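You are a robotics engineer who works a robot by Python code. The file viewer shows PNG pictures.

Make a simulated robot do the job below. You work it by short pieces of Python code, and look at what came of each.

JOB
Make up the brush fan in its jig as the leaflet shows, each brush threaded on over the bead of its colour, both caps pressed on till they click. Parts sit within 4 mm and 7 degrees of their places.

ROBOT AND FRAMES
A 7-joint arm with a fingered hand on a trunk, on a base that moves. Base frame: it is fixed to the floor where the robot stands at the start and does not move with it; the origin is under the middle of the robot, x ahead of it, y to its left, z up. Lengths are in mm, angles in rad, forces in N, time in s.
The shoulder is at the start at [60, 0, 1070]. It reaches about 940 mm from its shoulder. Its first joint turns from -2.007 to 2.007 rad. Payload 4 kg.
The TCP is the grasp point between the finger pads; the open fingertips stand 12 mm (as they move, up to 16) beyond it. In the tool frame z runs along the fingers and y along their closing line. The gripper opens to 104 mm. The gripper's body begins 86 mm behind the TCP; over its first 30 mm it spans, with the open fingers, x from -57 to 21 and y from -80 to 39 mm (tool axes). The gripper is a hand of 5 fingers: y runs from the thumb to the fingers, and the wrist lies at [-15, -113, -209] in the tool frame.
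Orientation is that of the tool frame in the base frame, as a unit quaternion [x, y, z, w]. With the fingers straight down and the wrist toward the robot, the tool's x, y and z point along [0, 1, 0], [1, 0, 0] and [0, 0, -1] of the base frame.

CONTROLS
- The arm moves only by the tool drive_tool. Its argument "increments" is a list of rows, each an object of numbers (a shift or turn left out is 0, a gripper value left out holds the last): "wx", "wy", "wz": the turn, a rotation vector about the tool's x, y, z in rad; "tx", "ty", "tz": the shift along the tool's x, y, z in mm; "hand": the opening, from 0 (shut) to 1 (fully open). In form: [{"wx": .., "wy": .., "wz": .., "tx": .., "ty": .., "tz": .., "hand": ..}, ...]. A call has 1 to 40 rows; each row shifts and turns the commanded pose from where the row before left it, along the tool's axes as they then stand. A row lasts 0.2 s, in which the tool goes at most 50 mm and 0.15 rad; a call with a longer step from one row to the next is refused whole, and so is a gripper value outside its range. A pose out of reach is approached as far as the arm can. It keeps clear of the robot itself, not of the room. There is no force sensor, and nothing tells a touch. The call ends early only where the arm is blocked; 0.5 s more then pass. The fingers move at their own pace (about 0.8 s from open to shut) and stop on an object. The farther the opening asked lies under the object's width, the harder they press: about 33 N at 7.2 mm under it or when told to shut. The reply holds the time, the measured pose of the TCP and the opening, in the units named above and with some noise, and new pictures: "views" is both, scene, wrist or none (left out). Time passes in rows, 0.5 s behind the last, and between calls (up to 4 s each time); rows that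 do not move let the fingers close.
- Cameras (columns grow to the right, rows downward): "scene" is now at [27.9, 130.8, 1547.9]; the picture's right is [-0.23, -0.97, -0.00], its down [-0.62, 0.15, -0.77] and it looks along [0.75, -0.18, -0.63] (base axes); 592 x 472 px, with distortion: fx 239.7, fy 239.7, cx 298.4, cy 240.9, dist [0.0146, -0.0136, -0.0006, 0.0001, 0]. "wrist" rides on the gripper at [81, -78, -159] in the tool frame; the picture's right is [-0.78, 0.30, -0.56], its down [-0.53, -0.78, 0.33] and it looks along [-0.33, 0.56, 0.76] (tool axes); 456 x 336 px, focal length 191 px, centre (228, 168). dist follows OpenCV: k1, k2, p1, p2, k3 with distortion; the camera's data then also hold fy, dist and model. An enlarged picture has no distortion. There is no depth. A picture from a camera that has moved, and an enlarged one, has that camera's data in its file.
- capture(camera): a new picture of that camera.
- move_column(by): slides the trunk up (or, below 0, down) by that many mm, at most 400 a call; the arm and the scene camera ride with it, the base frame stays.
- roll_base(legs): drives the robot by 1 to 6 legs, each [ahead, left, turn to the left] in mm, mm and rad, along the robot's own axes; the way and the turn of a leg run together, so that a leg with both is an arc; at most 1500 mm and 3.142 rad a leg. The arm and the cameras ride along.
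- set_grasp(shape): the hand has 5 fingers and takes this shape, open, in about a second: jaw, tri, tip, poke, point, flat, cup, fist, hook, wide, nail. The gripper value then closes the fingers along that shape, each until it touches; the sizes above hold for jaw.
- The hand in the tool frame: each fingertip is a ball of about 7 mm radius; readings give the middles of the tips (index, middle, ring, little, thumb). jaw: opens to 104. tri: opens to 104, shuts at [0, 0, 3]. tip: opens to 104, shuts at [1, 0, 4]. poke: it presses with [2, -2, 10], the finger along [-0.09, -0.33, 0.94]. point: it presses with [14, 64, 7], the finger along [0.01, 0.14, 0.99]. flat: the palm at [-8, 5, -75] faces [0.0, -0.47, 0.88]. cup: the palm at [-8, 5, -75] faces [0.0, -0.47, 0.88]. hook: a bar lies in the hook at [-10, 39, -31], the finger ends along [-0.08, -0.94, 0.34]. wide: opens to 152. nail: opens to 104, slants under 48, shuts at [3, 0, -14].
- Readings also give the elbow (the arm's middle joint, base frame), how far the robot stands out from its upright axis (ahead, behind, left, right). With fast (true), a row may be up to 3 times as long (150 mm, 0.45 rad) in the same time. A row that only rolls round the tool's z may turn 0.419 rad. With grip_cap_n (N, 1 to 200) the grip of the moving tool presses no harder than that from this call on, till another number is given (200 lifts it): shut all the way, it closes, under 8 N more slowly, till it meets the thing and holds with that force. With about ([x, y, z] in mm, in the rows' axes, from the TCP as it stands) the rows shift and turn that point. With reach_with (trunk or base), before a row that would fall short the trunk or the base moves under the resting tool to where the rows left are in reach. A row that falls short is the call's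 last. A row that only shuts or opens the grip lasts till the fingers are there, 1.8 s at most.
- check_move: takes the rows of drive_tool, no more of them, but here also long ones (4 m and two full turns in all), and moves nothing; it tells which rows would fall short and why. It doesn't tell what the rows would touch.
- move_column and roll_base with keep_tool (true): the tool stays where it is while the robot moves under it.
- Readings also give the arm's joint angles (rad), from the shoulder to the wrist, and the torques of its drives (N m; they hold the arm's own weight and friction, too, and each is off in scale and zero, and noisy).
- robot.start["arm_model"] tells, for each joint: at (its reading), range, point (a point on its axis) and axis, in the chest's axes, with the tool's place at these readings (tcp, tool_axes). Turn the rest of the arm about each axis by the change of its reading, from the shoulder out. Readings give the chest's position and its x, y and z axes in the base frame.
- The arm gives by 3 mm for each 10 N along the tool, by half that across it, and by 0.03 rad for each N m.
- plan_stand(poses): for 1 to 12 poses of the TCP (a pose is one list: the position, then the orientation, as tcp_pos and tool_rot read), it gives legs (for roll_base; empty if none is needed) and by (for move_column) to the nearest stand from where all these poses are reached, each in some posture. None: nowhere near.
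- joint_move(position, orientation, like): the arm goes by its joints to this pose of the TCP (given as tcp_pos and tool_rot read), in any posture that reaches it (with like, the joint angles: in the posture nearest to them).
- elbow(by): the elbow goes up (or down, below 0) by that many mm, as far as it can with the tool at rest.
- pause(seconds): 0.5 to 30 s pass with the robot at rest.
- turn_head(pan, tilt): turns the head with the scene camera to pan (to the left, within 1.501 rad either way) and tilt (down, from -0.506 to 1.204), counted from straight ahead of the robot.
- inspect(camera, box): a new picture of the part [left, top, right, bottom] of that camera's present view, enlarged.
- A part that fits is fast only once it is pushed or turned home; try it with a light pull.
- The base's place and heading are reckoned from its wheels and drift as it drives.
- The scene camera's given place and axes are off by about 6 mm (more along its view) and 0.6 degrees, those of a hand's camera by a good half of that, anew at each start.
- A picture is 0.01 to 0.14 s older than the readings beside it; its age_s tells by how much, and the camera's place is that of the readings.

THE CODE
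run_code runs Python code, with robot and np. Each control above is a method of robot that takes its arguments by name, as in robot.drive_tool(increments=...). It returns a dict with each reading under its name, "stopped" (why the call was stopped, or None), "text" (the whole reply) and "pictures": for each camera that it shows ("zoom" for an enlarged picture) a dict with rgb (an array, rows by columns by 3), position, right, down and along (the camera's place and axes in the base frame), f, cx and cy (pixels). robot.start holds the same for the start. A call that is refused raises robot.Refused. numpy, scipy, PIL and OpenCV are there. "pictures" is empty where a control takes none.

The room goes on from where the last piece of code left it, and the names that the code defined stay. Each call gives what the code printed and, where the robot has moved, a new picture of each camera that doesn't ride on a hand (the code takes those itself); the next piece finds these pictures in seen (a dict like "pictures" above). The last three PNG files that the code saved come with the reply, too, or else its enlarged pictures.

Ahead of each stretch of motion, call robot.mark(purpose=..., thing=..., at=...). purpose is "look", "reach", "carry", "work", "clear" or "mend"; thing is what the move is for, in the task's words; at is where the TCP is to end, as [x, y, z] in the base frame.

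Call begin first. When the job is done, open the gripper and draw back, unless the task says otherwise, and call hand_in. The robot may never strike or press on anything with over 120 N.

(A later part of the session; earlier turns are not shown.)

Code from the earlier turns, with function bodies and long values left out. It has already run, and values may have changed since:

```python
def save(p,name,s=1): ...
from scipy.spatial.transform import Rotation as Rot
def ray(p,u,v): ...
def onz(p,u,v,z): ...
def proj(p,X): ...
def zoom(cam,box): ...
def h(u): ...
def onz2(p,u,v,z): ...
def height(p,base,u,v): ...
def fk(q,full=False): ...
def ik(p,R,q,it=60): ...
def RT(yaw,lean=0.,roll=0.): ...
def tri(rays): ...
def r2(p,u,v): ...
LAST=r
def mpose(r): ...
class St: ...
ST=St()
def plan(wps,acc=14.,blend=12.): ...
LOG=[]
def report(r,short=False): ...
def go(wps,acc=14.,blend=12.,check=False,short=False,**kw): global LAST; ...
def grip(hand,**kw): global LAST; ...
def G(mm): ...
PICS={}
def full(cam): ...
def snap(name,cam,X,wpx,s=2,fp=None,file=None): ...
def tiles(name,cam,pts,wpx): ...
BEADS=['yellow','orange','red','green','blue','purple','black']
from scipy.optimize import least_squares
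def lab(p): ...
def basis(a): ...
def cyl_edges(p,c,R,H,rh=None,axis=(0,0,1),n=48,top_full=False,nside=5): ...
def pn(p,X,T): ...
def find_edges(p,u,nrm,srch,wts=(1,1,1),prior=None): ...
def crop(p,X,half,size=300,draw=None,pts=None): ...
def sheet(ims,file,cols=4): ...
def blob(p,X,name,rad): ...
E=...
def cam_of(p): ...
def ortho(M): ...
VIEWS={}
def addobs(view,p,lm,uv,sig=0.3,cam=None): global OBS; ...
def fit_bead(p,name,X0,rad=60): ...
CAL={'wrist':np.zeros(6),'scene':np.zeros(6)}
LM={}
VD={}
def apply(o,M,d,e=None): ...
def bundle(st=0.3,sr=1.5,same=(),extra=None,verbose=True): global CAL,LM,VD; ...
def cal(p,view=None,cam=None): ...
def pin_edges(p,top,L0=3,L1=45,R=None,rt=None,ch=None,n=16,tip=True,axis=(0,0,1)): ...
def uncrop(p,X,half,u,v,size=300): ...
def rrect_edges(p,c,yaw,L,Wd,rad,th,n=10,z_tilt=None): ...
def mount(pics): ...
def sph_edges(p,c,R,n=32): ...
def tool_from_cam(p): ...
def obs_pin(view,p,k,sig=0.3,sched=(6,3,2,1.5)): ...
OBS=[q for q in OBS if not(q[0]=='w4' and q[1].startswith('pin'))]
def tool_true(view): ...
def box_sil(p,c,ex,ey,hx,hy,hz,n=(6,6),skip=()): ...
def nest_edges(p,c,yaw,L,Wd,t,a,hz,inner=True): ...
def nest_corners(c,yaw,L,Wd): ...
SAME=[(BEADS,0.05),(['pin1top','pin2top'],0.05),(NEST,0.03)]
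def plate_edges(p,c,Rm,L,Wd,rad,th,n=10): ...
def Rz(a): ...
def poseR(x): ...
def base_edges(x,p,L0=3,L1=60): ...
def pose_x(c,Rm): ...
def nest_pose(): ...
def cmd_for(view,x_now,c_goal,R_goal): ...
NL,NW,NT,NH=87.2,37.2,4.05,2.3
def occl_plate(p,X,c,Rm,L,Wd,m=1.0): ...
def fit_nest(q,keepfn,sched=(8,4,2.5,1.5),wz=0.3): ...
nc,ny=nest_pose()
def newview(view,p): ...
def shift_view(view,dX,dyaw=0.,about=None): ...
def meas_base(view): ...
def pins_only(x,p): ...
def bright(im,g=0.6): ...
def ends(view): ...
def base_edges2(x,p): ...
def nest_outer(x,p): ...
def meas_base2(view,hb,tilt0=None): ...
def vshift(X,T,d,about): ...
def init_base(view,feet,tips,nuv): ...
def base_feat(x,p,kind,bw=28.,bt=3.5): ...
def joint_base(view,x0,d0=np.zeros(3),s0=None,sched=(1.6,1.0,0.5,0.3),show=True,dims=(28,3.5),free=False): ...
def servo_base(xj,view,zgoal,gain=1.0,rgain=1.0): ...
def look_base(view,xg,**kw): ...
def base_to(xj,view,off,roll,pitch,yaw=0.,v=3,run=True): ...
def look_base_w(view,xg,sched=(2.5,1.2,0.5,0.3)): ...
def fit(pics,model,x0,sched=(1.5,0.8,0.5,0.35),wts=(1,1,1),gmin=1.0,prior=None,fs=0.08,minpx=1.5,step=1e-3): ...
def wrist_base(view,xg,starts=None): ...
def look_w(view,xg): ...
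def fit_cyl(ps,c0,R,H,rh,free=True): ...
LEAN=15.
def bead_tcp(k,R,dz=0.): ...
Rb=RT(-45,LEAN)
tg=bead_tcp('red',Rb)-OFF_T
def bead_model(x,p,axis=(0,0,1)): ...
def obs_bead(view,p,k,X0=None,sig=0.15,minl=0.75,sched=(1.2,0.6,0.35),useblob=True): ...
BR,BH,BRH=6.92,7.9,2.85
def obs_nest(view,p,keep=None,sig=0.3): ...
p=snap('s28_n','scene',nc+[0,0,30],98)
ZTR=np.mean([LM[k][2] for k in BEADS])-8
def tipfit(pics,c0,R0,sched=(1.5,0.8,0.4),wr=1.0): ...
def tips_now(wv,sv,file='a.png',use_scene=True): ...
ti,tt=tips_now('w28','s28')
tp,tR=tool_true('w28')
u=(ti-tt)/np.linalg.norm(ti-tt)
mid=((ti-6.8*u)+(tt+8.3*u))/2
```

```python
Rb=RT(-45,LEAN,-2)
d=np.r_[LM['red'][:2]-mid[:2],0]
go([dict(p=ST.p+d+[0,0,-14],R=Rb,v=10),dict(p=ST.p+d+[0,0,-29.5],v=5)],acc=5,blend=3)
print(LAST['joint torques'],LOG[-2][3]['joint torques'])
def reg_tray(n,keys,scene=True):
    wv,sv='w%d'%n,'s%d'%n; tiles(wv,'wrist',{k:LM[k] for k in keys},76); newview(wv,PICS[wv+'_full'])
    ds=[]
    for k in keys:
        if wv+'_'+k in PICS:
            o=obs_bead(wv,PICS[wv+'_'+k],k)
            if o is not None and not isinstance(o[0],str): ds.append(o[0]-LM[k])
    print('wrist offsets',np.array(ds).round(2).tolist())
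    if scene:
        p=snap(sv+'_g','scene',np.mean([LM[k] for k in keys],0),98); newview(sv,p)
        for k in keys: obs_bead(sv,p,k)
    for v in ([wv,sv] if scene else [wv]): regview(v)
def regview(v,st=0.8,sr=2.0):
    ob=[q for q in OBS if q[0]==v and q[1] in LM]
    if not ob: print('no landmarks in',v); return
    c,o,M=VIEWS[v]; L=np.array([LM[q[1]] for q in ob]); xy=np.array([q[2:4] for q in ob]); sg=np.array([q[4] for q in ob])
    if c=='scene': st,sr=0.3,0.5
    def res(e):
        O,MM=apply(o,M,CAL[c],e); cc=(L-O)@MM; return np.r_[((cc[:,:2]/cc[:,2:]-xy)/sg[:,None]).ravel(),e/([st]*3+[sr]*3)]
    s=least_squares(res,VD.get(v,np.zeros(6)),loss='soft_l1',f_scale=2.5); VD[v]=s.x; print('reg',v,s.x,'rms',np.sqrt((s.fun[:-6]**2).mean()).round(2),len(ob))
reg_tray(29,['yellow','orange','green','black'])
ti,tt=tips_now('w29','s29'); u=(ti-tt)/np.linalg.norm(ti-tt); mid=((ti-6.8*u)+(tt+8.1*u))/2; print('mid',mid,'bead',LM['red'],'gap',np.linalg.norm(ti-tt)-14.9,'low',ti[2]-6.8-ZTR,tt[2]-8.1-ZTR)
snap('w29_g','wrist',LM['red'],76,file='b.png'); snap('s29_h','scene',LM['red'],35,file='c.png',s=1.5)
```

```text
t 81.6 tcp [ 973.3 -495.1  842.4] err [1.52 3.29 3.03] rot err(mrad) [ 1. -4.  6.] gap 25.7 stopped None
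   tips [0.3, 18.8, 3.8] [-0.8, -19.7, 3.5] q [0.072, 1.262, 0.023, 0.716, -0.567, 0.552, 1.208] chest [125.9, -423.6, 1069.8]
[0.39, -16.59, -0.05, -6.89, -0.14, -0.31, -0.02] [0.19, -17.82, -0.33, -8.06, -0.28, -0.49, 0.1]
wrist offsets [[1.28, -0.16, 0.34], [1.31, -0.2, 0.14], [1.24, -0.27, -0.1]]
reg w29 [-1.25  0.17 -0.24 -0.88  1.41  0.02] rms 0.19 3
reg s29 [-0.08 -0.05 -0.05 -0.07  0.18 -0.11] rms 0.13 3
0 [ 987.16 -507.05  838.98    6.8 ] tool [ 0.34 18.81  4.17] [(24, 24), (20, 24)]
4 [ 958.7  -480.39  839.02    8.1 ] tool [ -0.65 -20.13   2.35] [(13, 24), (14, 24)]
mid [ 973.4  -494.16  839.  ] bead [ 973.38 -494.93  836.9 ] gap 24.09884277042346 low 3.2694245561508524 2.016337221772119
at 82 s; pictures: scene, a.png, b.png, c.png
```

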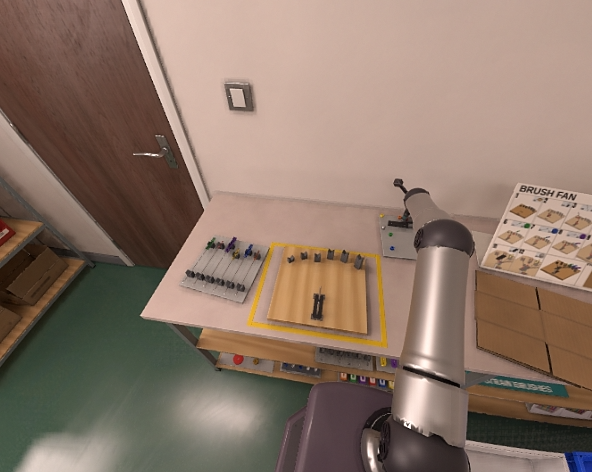

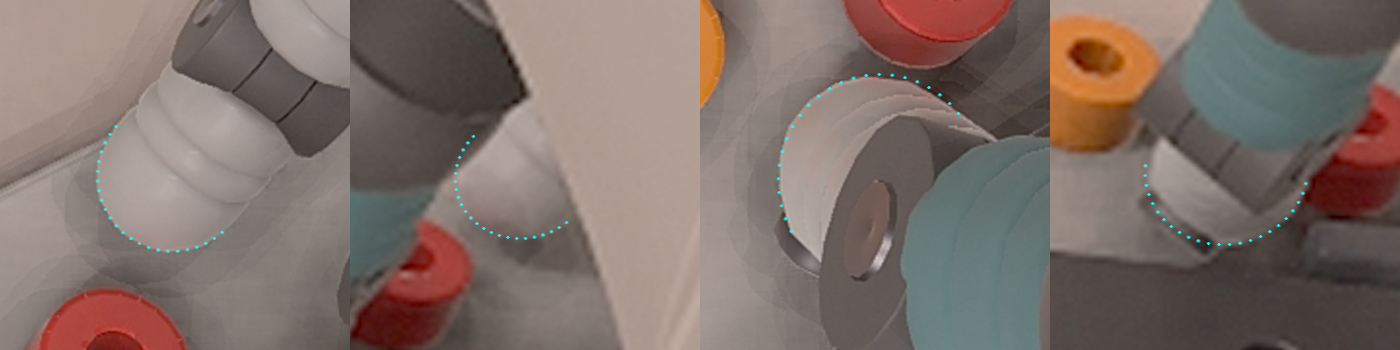

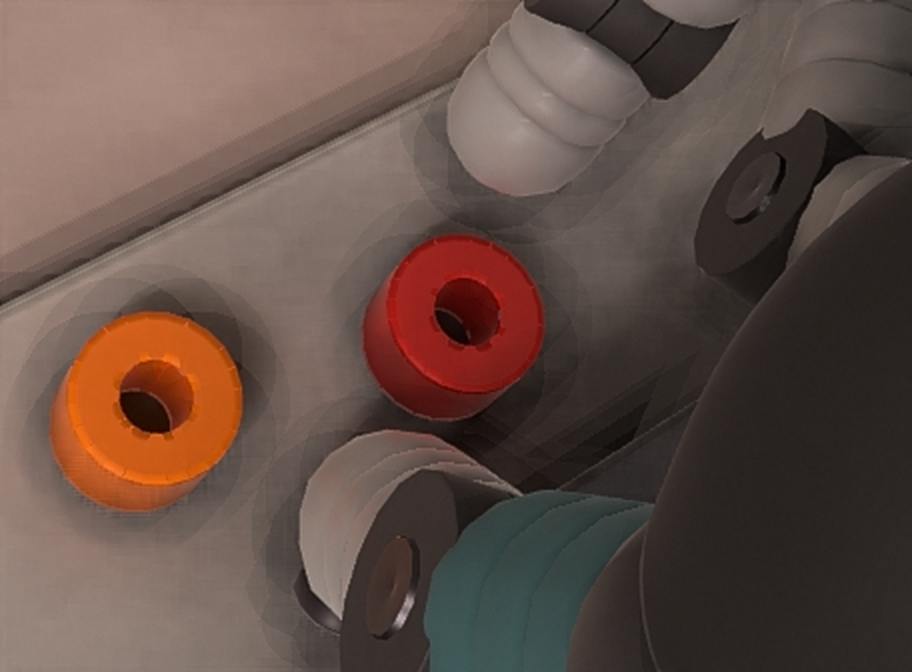

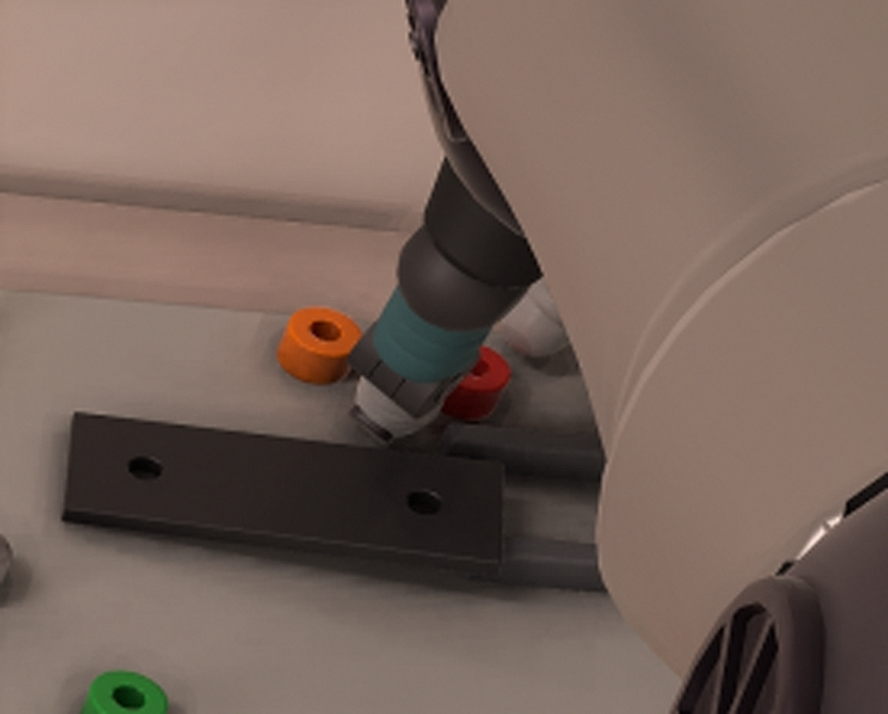

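```python
Rb=RT(-45,LEAN,-0.5)
go(dict(p=ST.p+[0,-0.6,-2.6],R=Rb,v=2),acc=3)
print(LAST['joint torques'])
reg_tray(30,['yellow','orange','green','black'])
ti,tt=tips_now('w30','s30'); u=(ti-tt)/np.linalg.norm(ti-tt); mid=((ti-6.8*u)+(tt+8.1*u))/2; print('mid',mid,'bead',LM['red'],'gap',np.linalg.norm(ti-tt)-14.9,'low',ti[2]-6.8-ZTR,tt[2]-8.1-ZTR)
tp,tR=tool_true('w30'); print(tp-ST.p,tool_true('w29')[0],tp)
```

```text
t 84.1 tcp [ 974.  -494.2  840.9] err [2.22 4.79 4.13] rot err(mrad) [0. 2. 9.] gap 26.4 stopped None
   tips [0.3, 18.8, 3.8] [0.6, -19.7, 2.9] q [0.091, 1.281, 0.065, 0.67, -0.546, 0.59, 1.147] chest [124.9, -422.5, 1070.2]
[-0.04, -14.72, 0.1, -5.43, -0.04, -0.26, 0.01]
wrist offsets [[0.95, -0.11, 0.28], [0.9, -0.02, 0.09], [0.91, 0.17, -0.14]]
reg w30 [-0.86  0.13  0.13 -1.17  1.69  0.96] rms 0.2 3
reg s30 [-0.07 -0.07 -0.03 -0.09  0.11 -0.12] rms 0.18 3
0 [ 987.66 -507.2   837.32    6.79] tool [ 0.25 18.9   4.35] [(24, 24), (18, 24)]
4 [ 959.67 -480.16  838.61    8.03] tool [  0.28 -20.     2.66] [(14, 24), (15, 24)]
mid [ 974.13 -494.13  837.94] bead [ 973.38 -494.93  836.9 ] gap 24.036495239310973 low 1.6103809932635613 1.604900967703088
[1.45 4.13 4.52] [ 972.82 -494.59  842.22] [ 973.23 -494.86  841.29]
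at 84 s; pictures: scene, a.png
```

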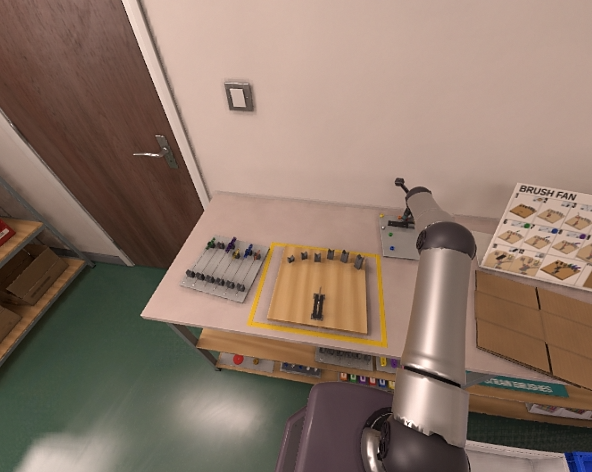

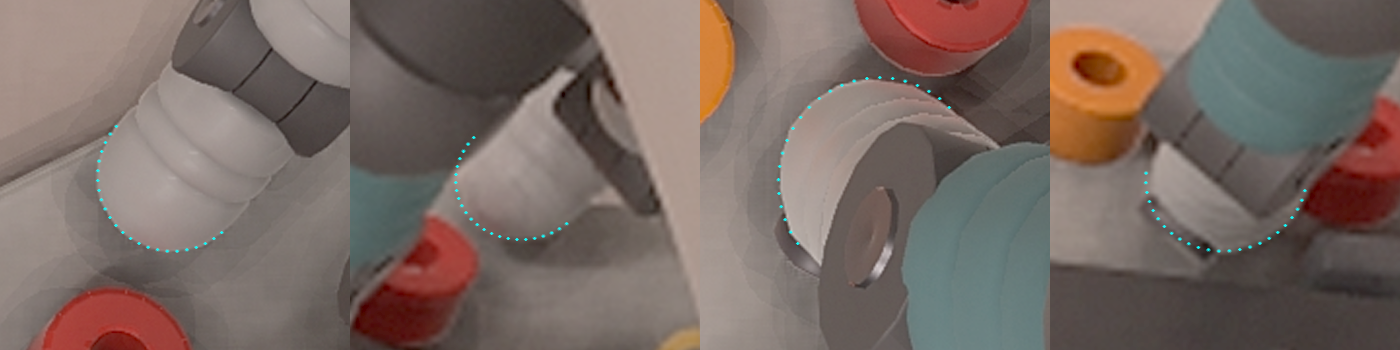

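```python
Rb=RT(-45,LEAN,2.0)
go(dict(p=ST.p+[-0.3,-0.4,1.3],R=Rb,v=5),acc=4)
grip(0,grip_cap_n=5); print(LAST['joint torques'])
reg_tray(31,['yellow','orange','green','black'])
snap('w31_g','wrist',LM['red'],60,file='b.png'); snap('s31_h','scene',LM['red'],35,file='c.png',s=1.5)
```

```text
t 86.4 tcp [ 974.2 -494.2  840.6] err [2.72 5.19 2.53] rot err(mrad) [-5. -5.  9.] gap 24.1 stopped None
   tips [0.4, 16.9, 3.6] [0.0, -19.1, 4.0] q [0.112, 1.295, 0.108, 0.634, -0.52, 0.628, 1.086] chest [125.4, -422.4, 1070.2]
t 87.7 tcp [ 974.  -494.5  840.8] err [2.52 4.89 2.73] rot err(mrad) [-4. -4.  9.] gap 10.3 stopped None
   tips [1.3, 10.8, 4.1] [0.6, -12.7, 3.2] q [0.113, 1.295, 0.108, 0.632, -0.52, 0.632, 1.086] chest [125.4, -422.6, 1070.2]
[-0.16, -16.21, 0.64, -6.41, -0.04, -0.11, -0.09]
wrist offsets [[0.79, 0.89, 0.33], [0.83, 0.88, 0.21], [0.81, 0.8, -0.13]]
reg w31 [-0.79 -0.87 -0.23 -1.38  1.85 -0.33] rms 0.34 3
reg s31 [-0.07 -0.06 -0.02 -0.08  0.07 -0.23] rms 0.21 3
at 88 s; pictures: scene, b.png, c.png
```

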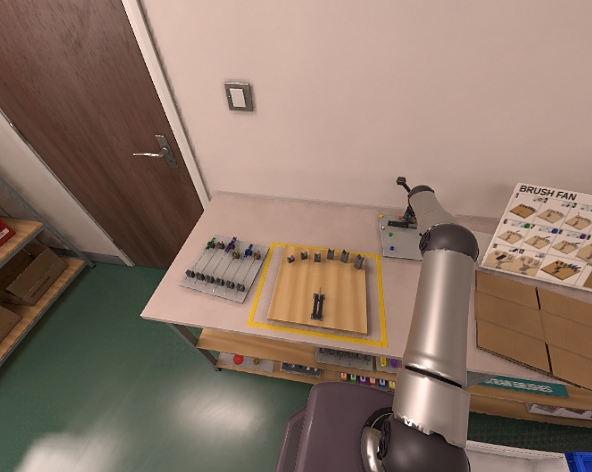

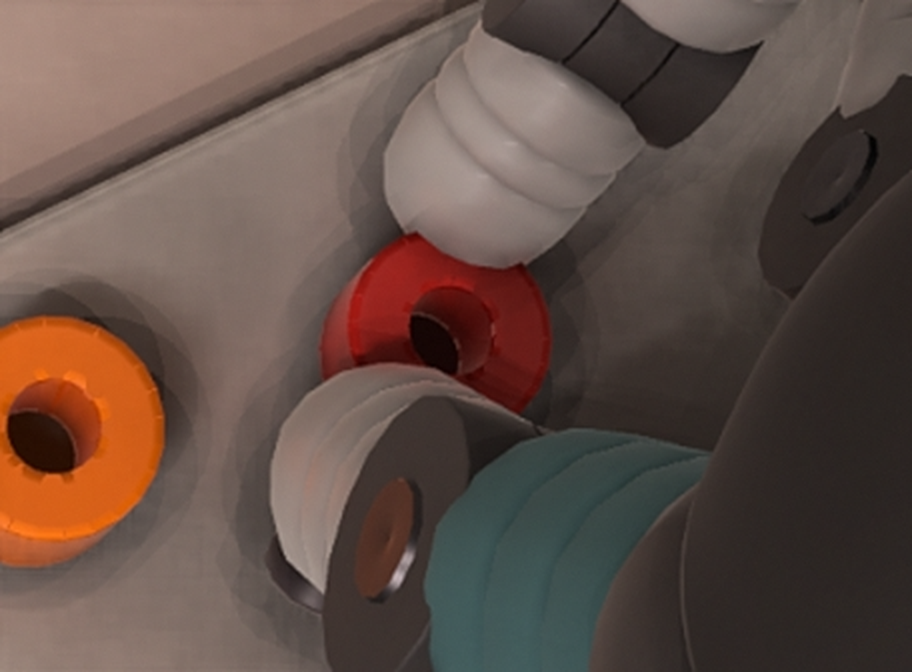

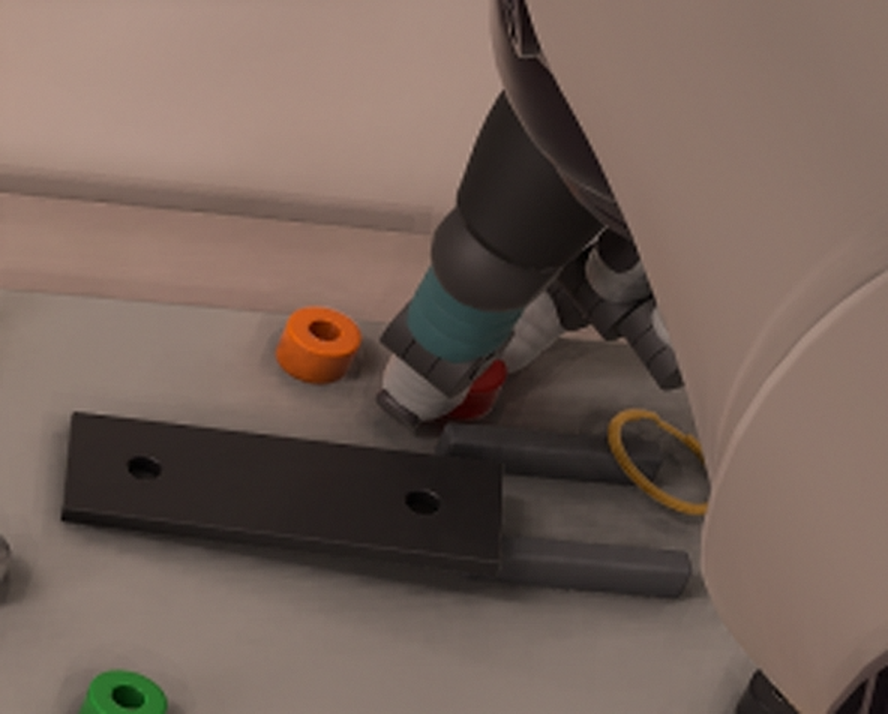

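```python
robot.mark(purpose='carry',thing='red bead',at=[509,-214,870])
go(dict(p=ST.p+[0,0,22],v=7),acc=4)
tp,tR=mpose(LAST)
snap('w32_g','wrist',tp+tR@[0,0,5],60,file='b.png'); snap('s32_h','scene',tp,35,file='c.png',s=1.5)
```

```text
t 91.4 tcp [ 972.1 -493.7  859.3] err [ 0.62  5.69 -0.77] rot err(mrad) [-4. -2.  7.] gap 0.0 stopped None
   tips [2.9, 3.6, 3.7] [-0.3, -6.8, 2.9] q [0.115, 1.26, 0.115, 0.644, -0.511, 0.656, 1.07] chest [125.0, -423.8, 1069.6]
at 91 s; pictures: scene, b.png, c.png
```

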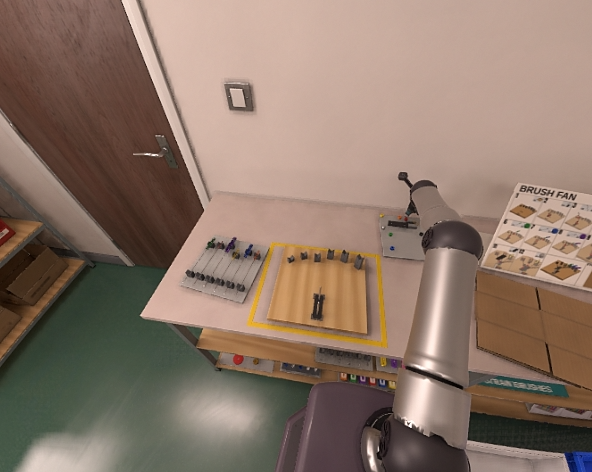

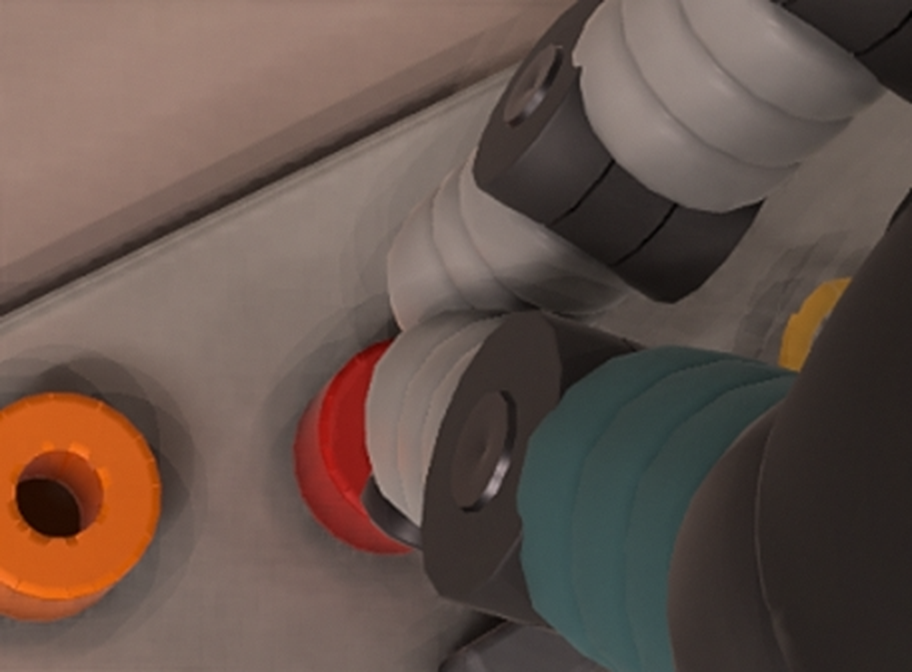

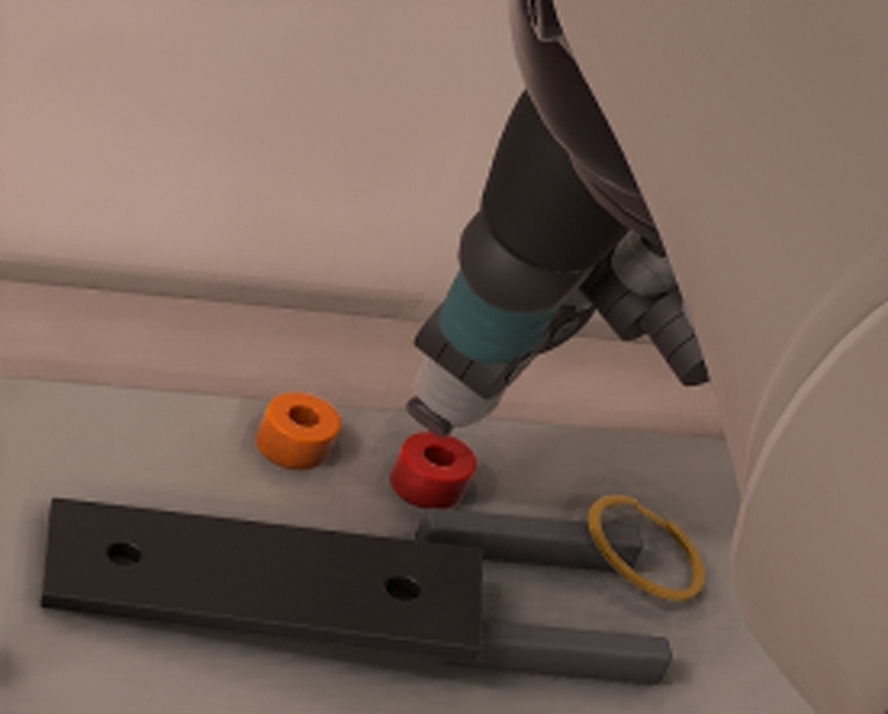

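```python
robot.mark(purpose='mend',thing='red bead',at=[968,-497,870])
r=robot.set_grasp(shape='nail'); LAST=r; ST.hand=1.0; report(r); print(r['fingertips'])
w=dict(p=[968,-497,872],R=RT(-38,0),hand=G(24),v=25)
go(w,check=True)
go(w); print(LAST['fingertips'])
tp,tR=mpose(LAST)
snap('w33_g','wrist',tp+tR@[0,0,-12],90,file='b.png'); snap('s33_h','scene',tp+[0,0,10],45,file='c.png',s=1.5)
```

```text
t 92.3 tcp [ 972.1 -493.7  859.6] err [ 0.62  5.69 -0.47] rot err(mrad) [-4. -2.  7.] gap 94.3 stopped None
   tips [0.2, 51.7, 4.5] [0.0, -54.6, 3.3] q [0.115, 1.258, 0.115, 0.644, -0.511, 0.656, 1.07] chest [125.0, -423.8, 1069.6]
[[0.2, 51.7, 4.5], [-8.9, -4.5, -47.3], [-24.7, -5.9, -59.4], [-36.3, -8.3, -63.6], [0.0, -54.6, 3.3]]
15 rows
every row is in reach
fingertips at the last pose, as now bent (base frame): [[1011.0, -524.0, 869.0], [960.0, -496.0, 921.0], [949.0, -508.0, 932.0], [940.0, -515.0, 936.0], [924.0, -457.0, 870.0]]
t 96.0 tcp [ 970.2 -490.9  872.7] err [2.2 6.1 0.7] rot err(mrad) [ 4. -3.  5.] gap 25.4 stopped None
   tips [3.2, 17.5, -14.3] [2.3, -20.2, -16.0] q [0.044, 1.339, 0.082, 0.428, -0.569, 0.897, 0.874] chest [125.1, -423.7, 1069.6]
[[3.2, 17.5, -14.3], [-8.5, -3.3, -48.9], [-24.6, -7.1, -56.8], [-37.0, -8.4, -63.5], [2.3, -20.2, -16.0]]
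at 96 s; pictures: scene, b.png, c.png
```

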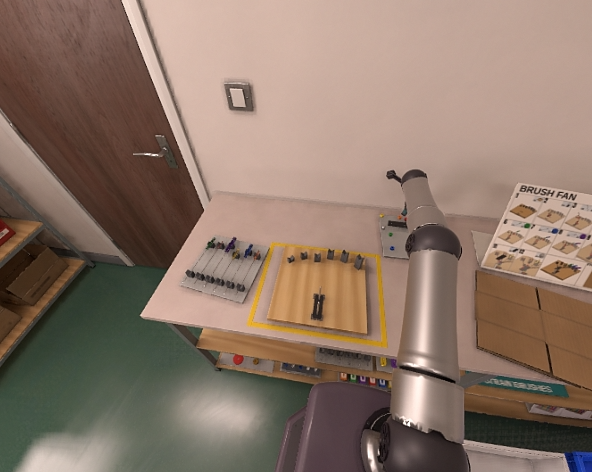

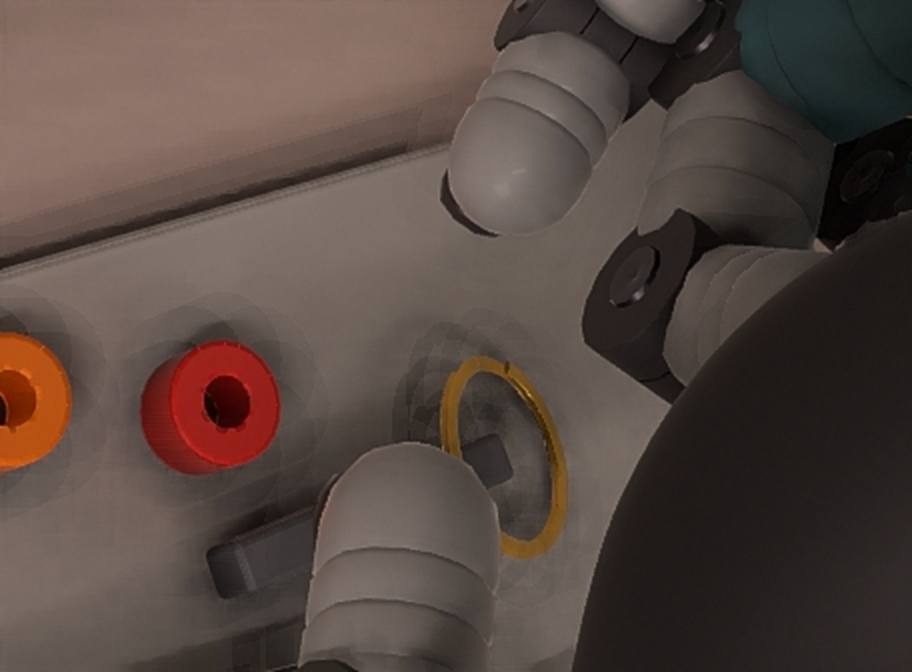

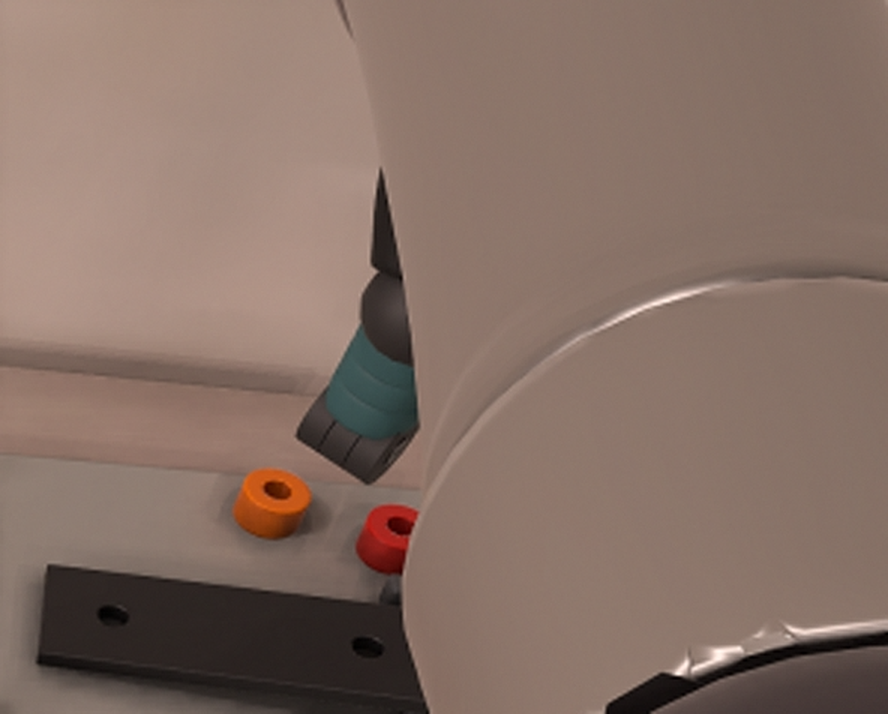

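```python
reg_tray(33,['yellow','orange','green','black'])
snap('w33_g2','wrist',tp+tR@[0,-5,-20],130,file='a.png')
q=cal(PICS['w33_g'],'w33'); x,inf=fit([q],bead_model,LM['red']+[0,2,0],sched=(3,1.5,0.6,0.3),prior=lambda x:(x[2]-LM['red'][2])*0.5); print(x,inf['per'])
REDNOW=x
tp,tR=tool_true('w33'); print('tool',tp,tp-ST.p)
a=cal(PICS['w33_g'],'w33'); b=cal(PICS['s33_h'],'s33')
def h15(u): return (u+0.5)/1.5-0.5
print('rail left end top',onz2(a,208,555,ZTR+6),onz2(a,222,597,ZTR+6),onz2(a,222,543,ZTR+6),onz2(a,240,590,ZTR+6))
```

```text
wrist offsets [[0.58, 0.35, 0.26], [0.61, 0.37, 0.02]]
reg w33 [-0.62 -0.34  0.06 -0.06  0.19 -0.31] rms 0.04 2
reg s33 [-0.07 -0.1  -0.03 -0.11  0.15 -0.19] rms 0.15 3
[ 971.42 -492.6   836.78] [(82, 82)]
tool [ 968.69 -491.92  872.3 ] [0.69 5.08 0.3 ]
rail left end top [ 955.75 -487.26  834.91] [ 951.08 -487.86  834.91] [ 956.62 -489.26  834.91] [ 951.29 -490.22  834.91]
at 96 s; pictures: a.png
```

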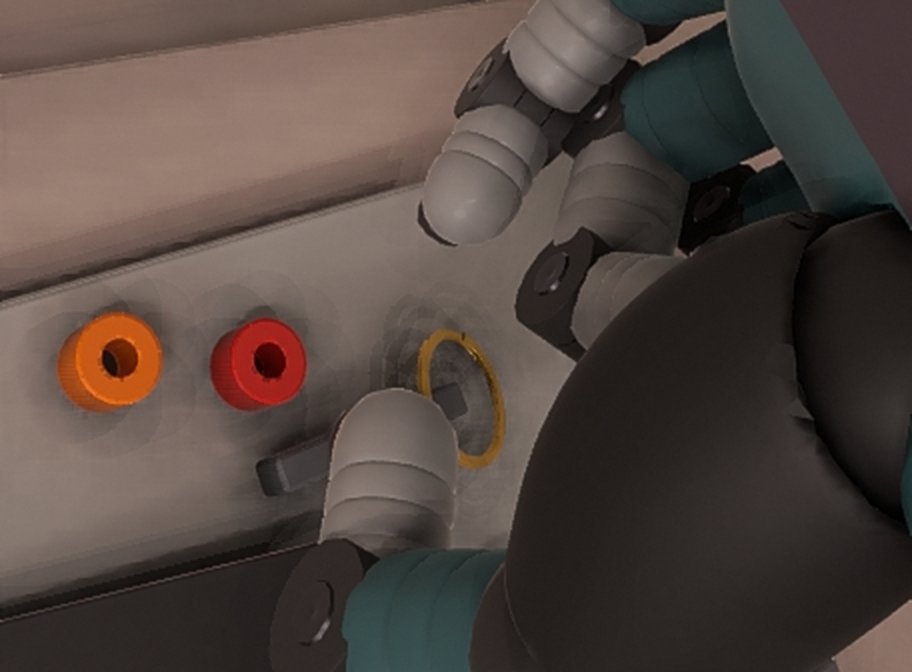

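```python
a2=cal(PICS['w33_g2'],'w33')
def on_toolx(p,u,v,xt,tp,tR):
    o,d=r2(p,u,v); o=tR.T@(o-tp); d=tR.T@d; return o+d*(xt-o[0])/d[0]
for xt in (8,9.5,11): print(xt,'thumb IP',on_toolx(a2,316,610,xt,tp,tR),'index DIP',on_toolx(a2,484,73,xt,tp,tR))
b=cal(PICS['s33_h'],'s33')
X,e=tri([r2(a2,316,610),ray(b,h15(308),h15(417))]); print(tR.T@(X-tp),e)
for uv in [(297,437),(367,483)]:
    o,d=ray(b,h15(uv[0]),h15(uv[1])); o=tR.T@(o-tp); d=tR.T@d; print([ (o+d*(xt-o[0])/d[0]).round(1) for xt in (10,-7)])
ft=np.array(LAST['fingertips']); ims=[]
for j,ax,R0 in ((0,[0,-0.85,0.5],6.8),(4,[0,0.9,0.4],8.1)):
    c=tp+tR@ft[j]; p=cal(snap('w33_f%d'%j,'wrist',c,60),'w33'); p['_ax']=tR@np.array(ax); p['_th']=-0.1
    x,inf,md=tipfit([p],c,R0); print(j,tR.T@(x[:3]-tp),x[3],inf['per']); ims.append(bright(crop(p,c,150,600,draw=md(x,p)[0])))
sheet(ims,'a.png',2)
```

```text
8 thumb IP [  8.   -43.24 -20.05] index DIP [  8.    35.15 -16.42]
9.5 thumb IP [  9.5  -43.96 -22.88] index DIP [  9.5   32.79 -19.33]
11 thumb IP [ 11.   -44.68 -25.72] index DIP [ 11.    30.43 -22.24]
[  7.87 -43.77 -17.33] [1.57, 1.57]
[array([ 10. , -43. ,  -9.2]), array([ -7. , -82.9, -44.2])]
[array([10. , -0.9, 27.7]), array([ -7. , -42.9,  -9.1])]
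0 [  2.19  17.78 -13.22] 6.703156570185504 [(21, 26)]
4 [  0.65 -20.23 -13.16] 7.931115365932629 [(25, 26)]
at 96 s; pictures: a.png
```

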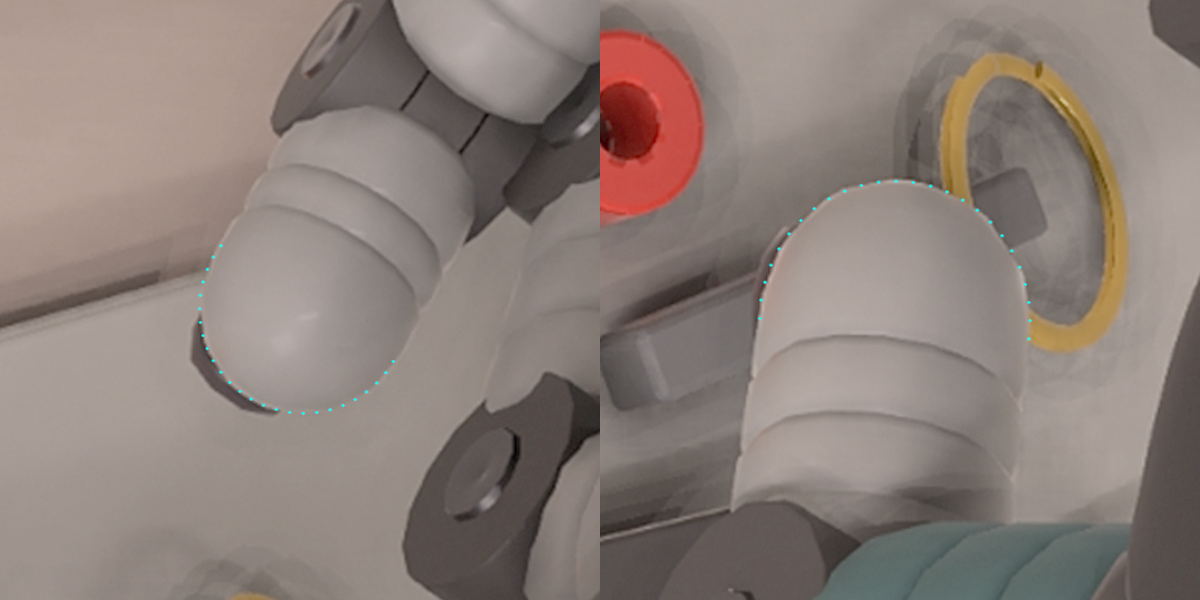

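```python
def axis_of(x): 
    a=np.array([x[3],x[4],1.]); return a/np.linalg.norm(a)
def circ(c,a,r,n,ph0=0.,ph1=2*np.pi):
    e1,e2,a=basis(a); t=np.linspace(ph0,ph1,n,endpoint=False); return c+r*(np.outer(np.cos(t),e1)+np.outer(np.sin(t),e2)),np.outer(-np.sin(t),e1)+np.outer(np.cos(t),e2)
def bead_full(x,p,R=None,H=None,rh=None):
    R=R or BR; H=H or BH; rh=rh or BRH; c=np.array(x[:3]); a=axis_of(x)
    X,T,L=cyl_edges(p,c,R,H,rh,axis=a,top_full=True); X2,T2=circ(c-a*H,a,rh,36)
    o=np.array(p['position']); d=X2-o; t=((c-o)@a)/(d@a); vis=np.linalg.norm(o+d*t[:,None]-c,axis=1)<rh-0.25
    return np.vstack([X,X2]),np.vstack([T,T2]),np.r_[np.where(L==4,0.6,1.0),vis*1.0]
def occ_spheres(p,X,sph):
    o=np.array(p['position']); d=X-o; L=np.linalg.norm(d,axis=1); d/=L[:,None]; m=np.zeros(len(X),bool)
    for c,r in sph:
        t=(c-o)@d.T; m|=(np.linalg.norm(o+d*t[:,None]-c,axis=1)<r)&(t<L+r*0.5)
    return m
q=cal(PICS['w31_g'],'w31'); q2=cal(PICS['s31_h'],'s31'); tp,tR=tool_true('w31'); ft=np.array(PICS['w31_g']['read']['fingertips']); res=[]
for j,ax,R0,th in ((0,[0.7,-0.2,1],6.8,0.3),(4,[0.3,0.6,1],8.0,0.0)):
    c=tp+tR@ft[j]; q['_ax']=tR@np.array(ax); q['_th']=th; x,inf,md=tipfit([q],c,R0,wr=3); res.append((x[:3],x[3])); print(j,x,'height',x[2]-ZTR,inf['per'])
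    E=md(x,q)[0] if j==0 else np.vstack([E,md(x,q)[0]])
def md(x,p):
    X,T,w=bead_full(x,p); return X,T,w*~occ_spheres(p,X,[(c,r+0.6) for c,r in res])
x,inf=fit([q],md,np.r_[LM['red'],0,0],sched=(2,1,0.5,0.3),gmin=0.5,prior=lambda x:np.r_[(x[2]-LM['red'][2])*0.05,x[3:]*0.3]); print(x,np.degrees(x[3:]),tR.T@axis_of(x),inf['per'])
X,T,w=md(x,q); sheet([bright(crop(q,x[:3],130,700,draw=np.vstack([X[w>0],E])))],'a.png',1)
print([np.linalg.norm((c-x[:3])[:2]) for c,r in res])
```

```text
0 [ 982.84 -501.57  836.54    6.79] height 7.628711206781077 [(10, 19)]
4 [ 964.98 -486.54  836.17    7.98] height 7.263773675733887 [(21, 24)]
[ 972.9  -493.9   837.85   -0.02    0.05] [-1.19  2.68] [ 0.27 -0.07 -0.96] [(70, 142)]
[np.float64(12.55337222636425), np.float64(10.810759377559437)]
at 96 s; pictures: a.png
```

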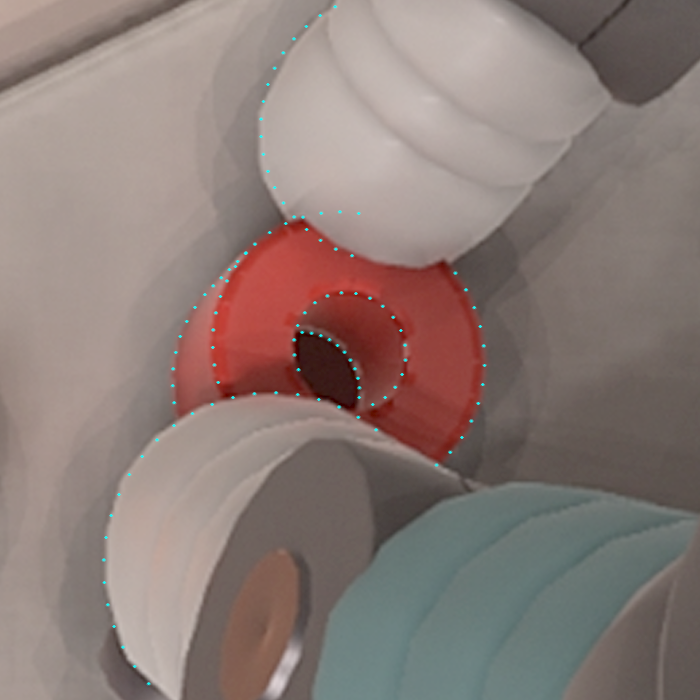

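```python
NAIL=np.array([2.5,-0.8,-6.3])     # middle between the nails' edges, tool frame
LM['red']=REDNOW.copy(); OBS=[o for o in OBS if o[1]!='red']
OFF_T=np.array([0.7,4.5,0.3])
Rb=RT(-62,10,2)
def nail_tcp(X,R,hn): return np.array([X[0],X[1],ZTR+hn])-R@NAIL
tg=nail_tcp(LM['red'],Rb,3.0)-OFF_T; print(tg)
go([dict(p=tg+[0,0,14],R=Rb,v=20),dict(p=tg)],check=True)
robot.mark(purpose='reach',thing='red bead',at=list(tg.round()))
go(dict(p=tg+[0,0,14],R=Rb,v=20),acc=8)
reg_tray(34,['yellow','orange','green','black'])
tp,tR=tool_true('w34'); print('tool',tp,tp-ST.p,Rot.from_matrix(tR@ST.R.T).as_rotvec()*1000)
snap('w34_g','wrist',tp+tR@[0,-10,-5],110,file='b.png'); snap('s34_h','scene',tp+[0,0,10],45,file='c.png',s=1.5)
```

```text
[ 969.79 -498.25  824.94]
9 rows
every row is in reach
fingertips at the last pose, as now bent (base frame): [[979.0, -508.0, 840.0], [954.0, -499.0, 872.0], [938.0, -505.0, 878.0], [926.0, -510.0, 881.0], [960.0, -475.0, 843.0]]
t 104.1 tcp [ 973.2 -493.   837.9] err [ 3.41  5.25 -1.04] rot err(mrad) [0. 5. 8.] gap 24.4 stopped None
   tips [1.8, 19.0, -14.2] [1.4, -19.7, -15.3] q [0.012, 1.445, -0.002, 0.314, -0.543, 0.997, 1.337] chest [125.1, -423.7, 1069.6]
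wrist offsets [[0.98, -0.17, 0.36], [0.96, -0.32, 0.29]]
reg w34 [-0.96  0.2  -0.63 -0.17  0.01  0.37] rms 0.03 2
reg s34 [-0.07 -0.07 -0.03 -0.08  0.13 -0.14] rms 0.18 2
tool [ 971.94 -493.45  838.89] [ 2.15  4.8  -0.05] [-3.78  4.6   8.85]
at 104 s; pictures: scene, b.png, c.png
```

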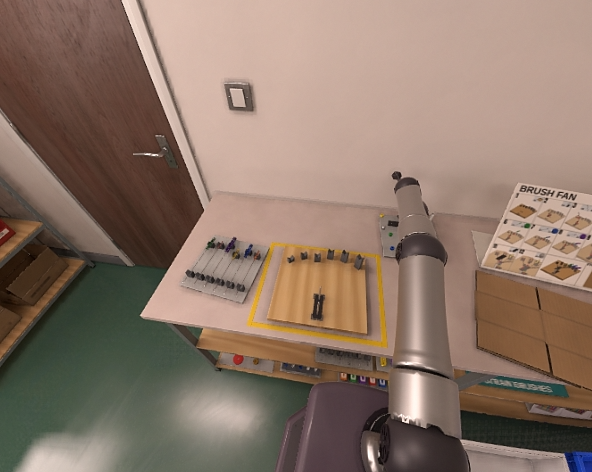

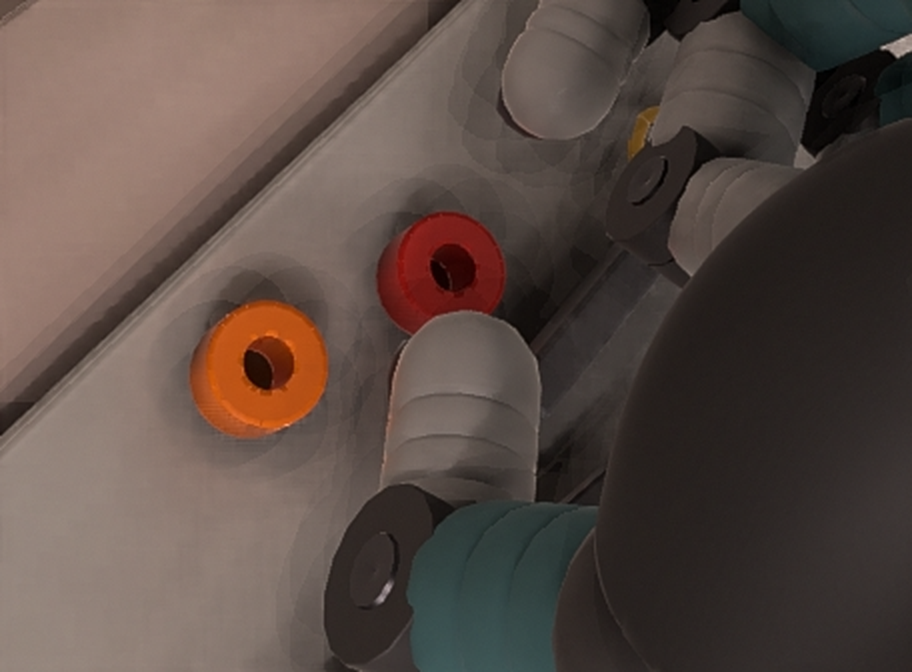

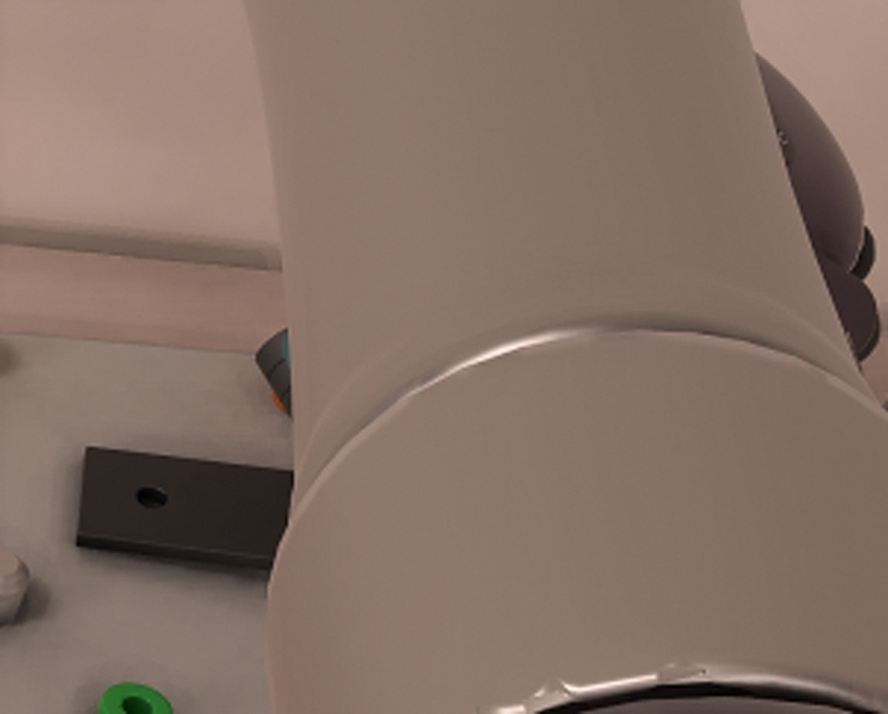

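```python
def nail_tips(wv,zi=-14.0,zt=-14.6,file='a.png'):
    tp,tR=tool_true(wv); ft=np.array(LAST['fingertips']); ims=[]; out=[]
    for j,ax,R0,zz in ((0,[0,-0.85,0.5],6.75,zi),(4,[0,0.9,0.4],7.9,zt)):
        c=tp+tR@ft[j]; p=cal(snap(wv+'_f%d'%j,'wrist',c,60),wv); p['_ax']=tR@np.array(ax); p['_th']=-0.1
        x,inf,md=tipfit([p],c,R0,sched=(2.5,1.2,0.5),wr=0.3)
        o=tR.T@(p['position']-tp); d=tR.T@(x[:3]-tp)-o; ct=o+d*(zz-o[2])/d[2]; print(j,'tool',ct,'r',round(x[3]*(zz-o[2])/d[2],2),inf['per']); out.append(tp+tR@ct)
        ims.append(bright(crop(p,c,130,400,draw=md(x,p)[0])))
    if file: sheet(ims,file,2)
    return out
ti,tt=nail_tips('w34'); u=(ti-tt)/np.linalg.norm(ti-tt); mid=((ti-6.75*u)+(tt+7.9*u))/2
print('mid',mid,'bead',LM['red'],'heights',ti[2]-ZTR,tt[2]-ZTR,'heading',np.degrees(np.arctan2(u[1],u[0])))
d=np.r_[LM['red'][:2]-mid[:2],0]
def lat(X,a,b): 
    e=(b-a)[:2]/np.linalg.norm((b-a)[:2]); r=(np.array(X)[:2]-a[:2]); return round(r@e,1),round(e[0]*r[1]-e[1]*r[0],1)
ip=tp+tR@[0.3,-43.5,-18]; print('IP',ip+d,'orange',lat(LM['orange'],tt+d,ip+d),'rail',lat([956.3,-487.5,0],tt+d,ip+d))
```

```text
0 tool [  2.56  18.87 -14.  ] r 6.79 [(25, 26)]
4 tool [  1.95 -19.9  -14.6 ] r 7.73 [(24, 25)]
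mid [ 972.05 -494.01  853.35] bead [ 971.42 -492.6   836.78] heights 23.581473648549945 25.358692503170687 heading -60.109902189407
IP [ 948.23 -455.79  858.12] orange (np.float64(-1.5), np.float64(-16.7)) rail (np.float64(-7.2), np.float64(11.1))
at 104 s; pictures: a.png
```

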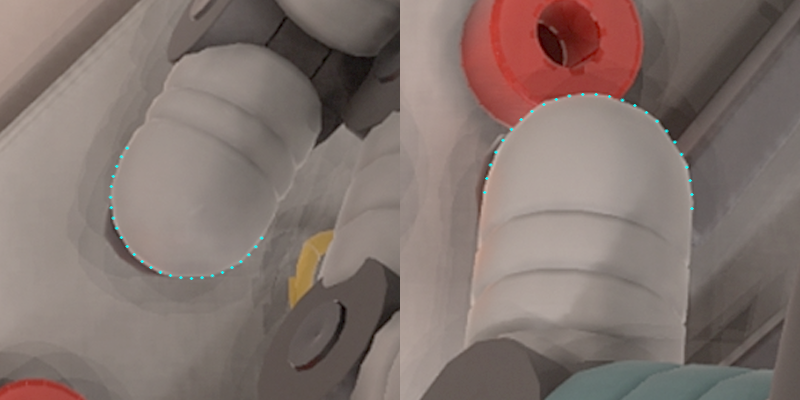

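```python
def repose(wv,Rnew,ptool,Xgoal):
    """command that puts the tool point ptool at Xgoal with commanded orientation Rnew, using the true pose of view wv"""
    tp,tR=tool_true(wv); Rt=Rnew@ST.R.T@tR; return ST.p+(np.array(Xgoal)-Rt@np.array(ptool))-tp
pm=tR.T@(mid-tp); print(pm)
Rb=RT(-64,10,5.5); goal=np.r_[LM['red'][:2],ZTR+11.6]
goal[:2]+=(Rb@[0,0,-1.])[:2]*5     # the nails, not the pads, are to be centred
pg=repose('w34',Rb,pm,goal); print(pg)
go([dict(p=pg+[0,0,9],R=Rb,hand=G(20),v=12),dict(p=pg,v=4)],acc=4,blend=2); print(LAST['joint torques'],LOG[-2][3]['joint torques'])
reg_tray(35,['yellow','orange','green','black'],scene=False)
tp,tR=tool_true('w35'); print('tool',tp,tp-ST.p)
ti,tt=nail_tips('w35'); u=(ti-tt)/np.linalg.norm(ti-tt); mid=((ti-6.75*u)+(tt+7.9*u))/2
print('mid',mid,'nail mid',mid+tR@[0,0,7.5],'bead',LM['red'],'heights',ti[2]-ZTR,tt[2]-ZTR)
snap('w35_g','wrist',tp+tR@[0,-10,-5],110,file='b.png')
```

```text
[  2.26   0.06 -14.29]
[ 968.21 -496.87  826.16]
t 107.7 tcp [ 971.4 -492.8  824.8] err [ 3.19  4.07 -1.36] rot err(mrad) [2. 6. 9.] gap 20.8 stopped None
   tips [3.6, 18.3, -13.8] [1.2, -17.1, -15.0] q [0.026, 1.545, 0.038, 0.133, -0.499, 1.098, 1.283] chest [125.1, -423.7, 1069.6]
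[0.1, -18.71, -1.0, -7.64, -0.55, -0.28, 0.05] [-0.34, -19.06, -1.41, -7.67, -0.64, -0.33, 0.06]
wrist offsets [[0.74, 0.56, 0.37], [0.68, 0.55, 0.28]]
reg w35 [-0.66 -0.55 -0.3  -0.11 -0.03  0.65] rms 0.02 2
tool [ 970.84 -492.15  825.84] [ 2.63  4.72 -0.32]
0 tool [  2.69  17.21 -14.  ] r 6.75 [(25, 26)]
4 tool [  2.4  -18.24 -14.6 ] r 7.74 [(24, 25)]
mid [ 971.62 -493.37  840.28] nail mid [ 972.41 -492.17  832.92] bead [ 971.42 -492.6   836.78] heights 9.481873188325153 13.399889618751672
at 108 s; pictures: scene, a.png, b.png
```

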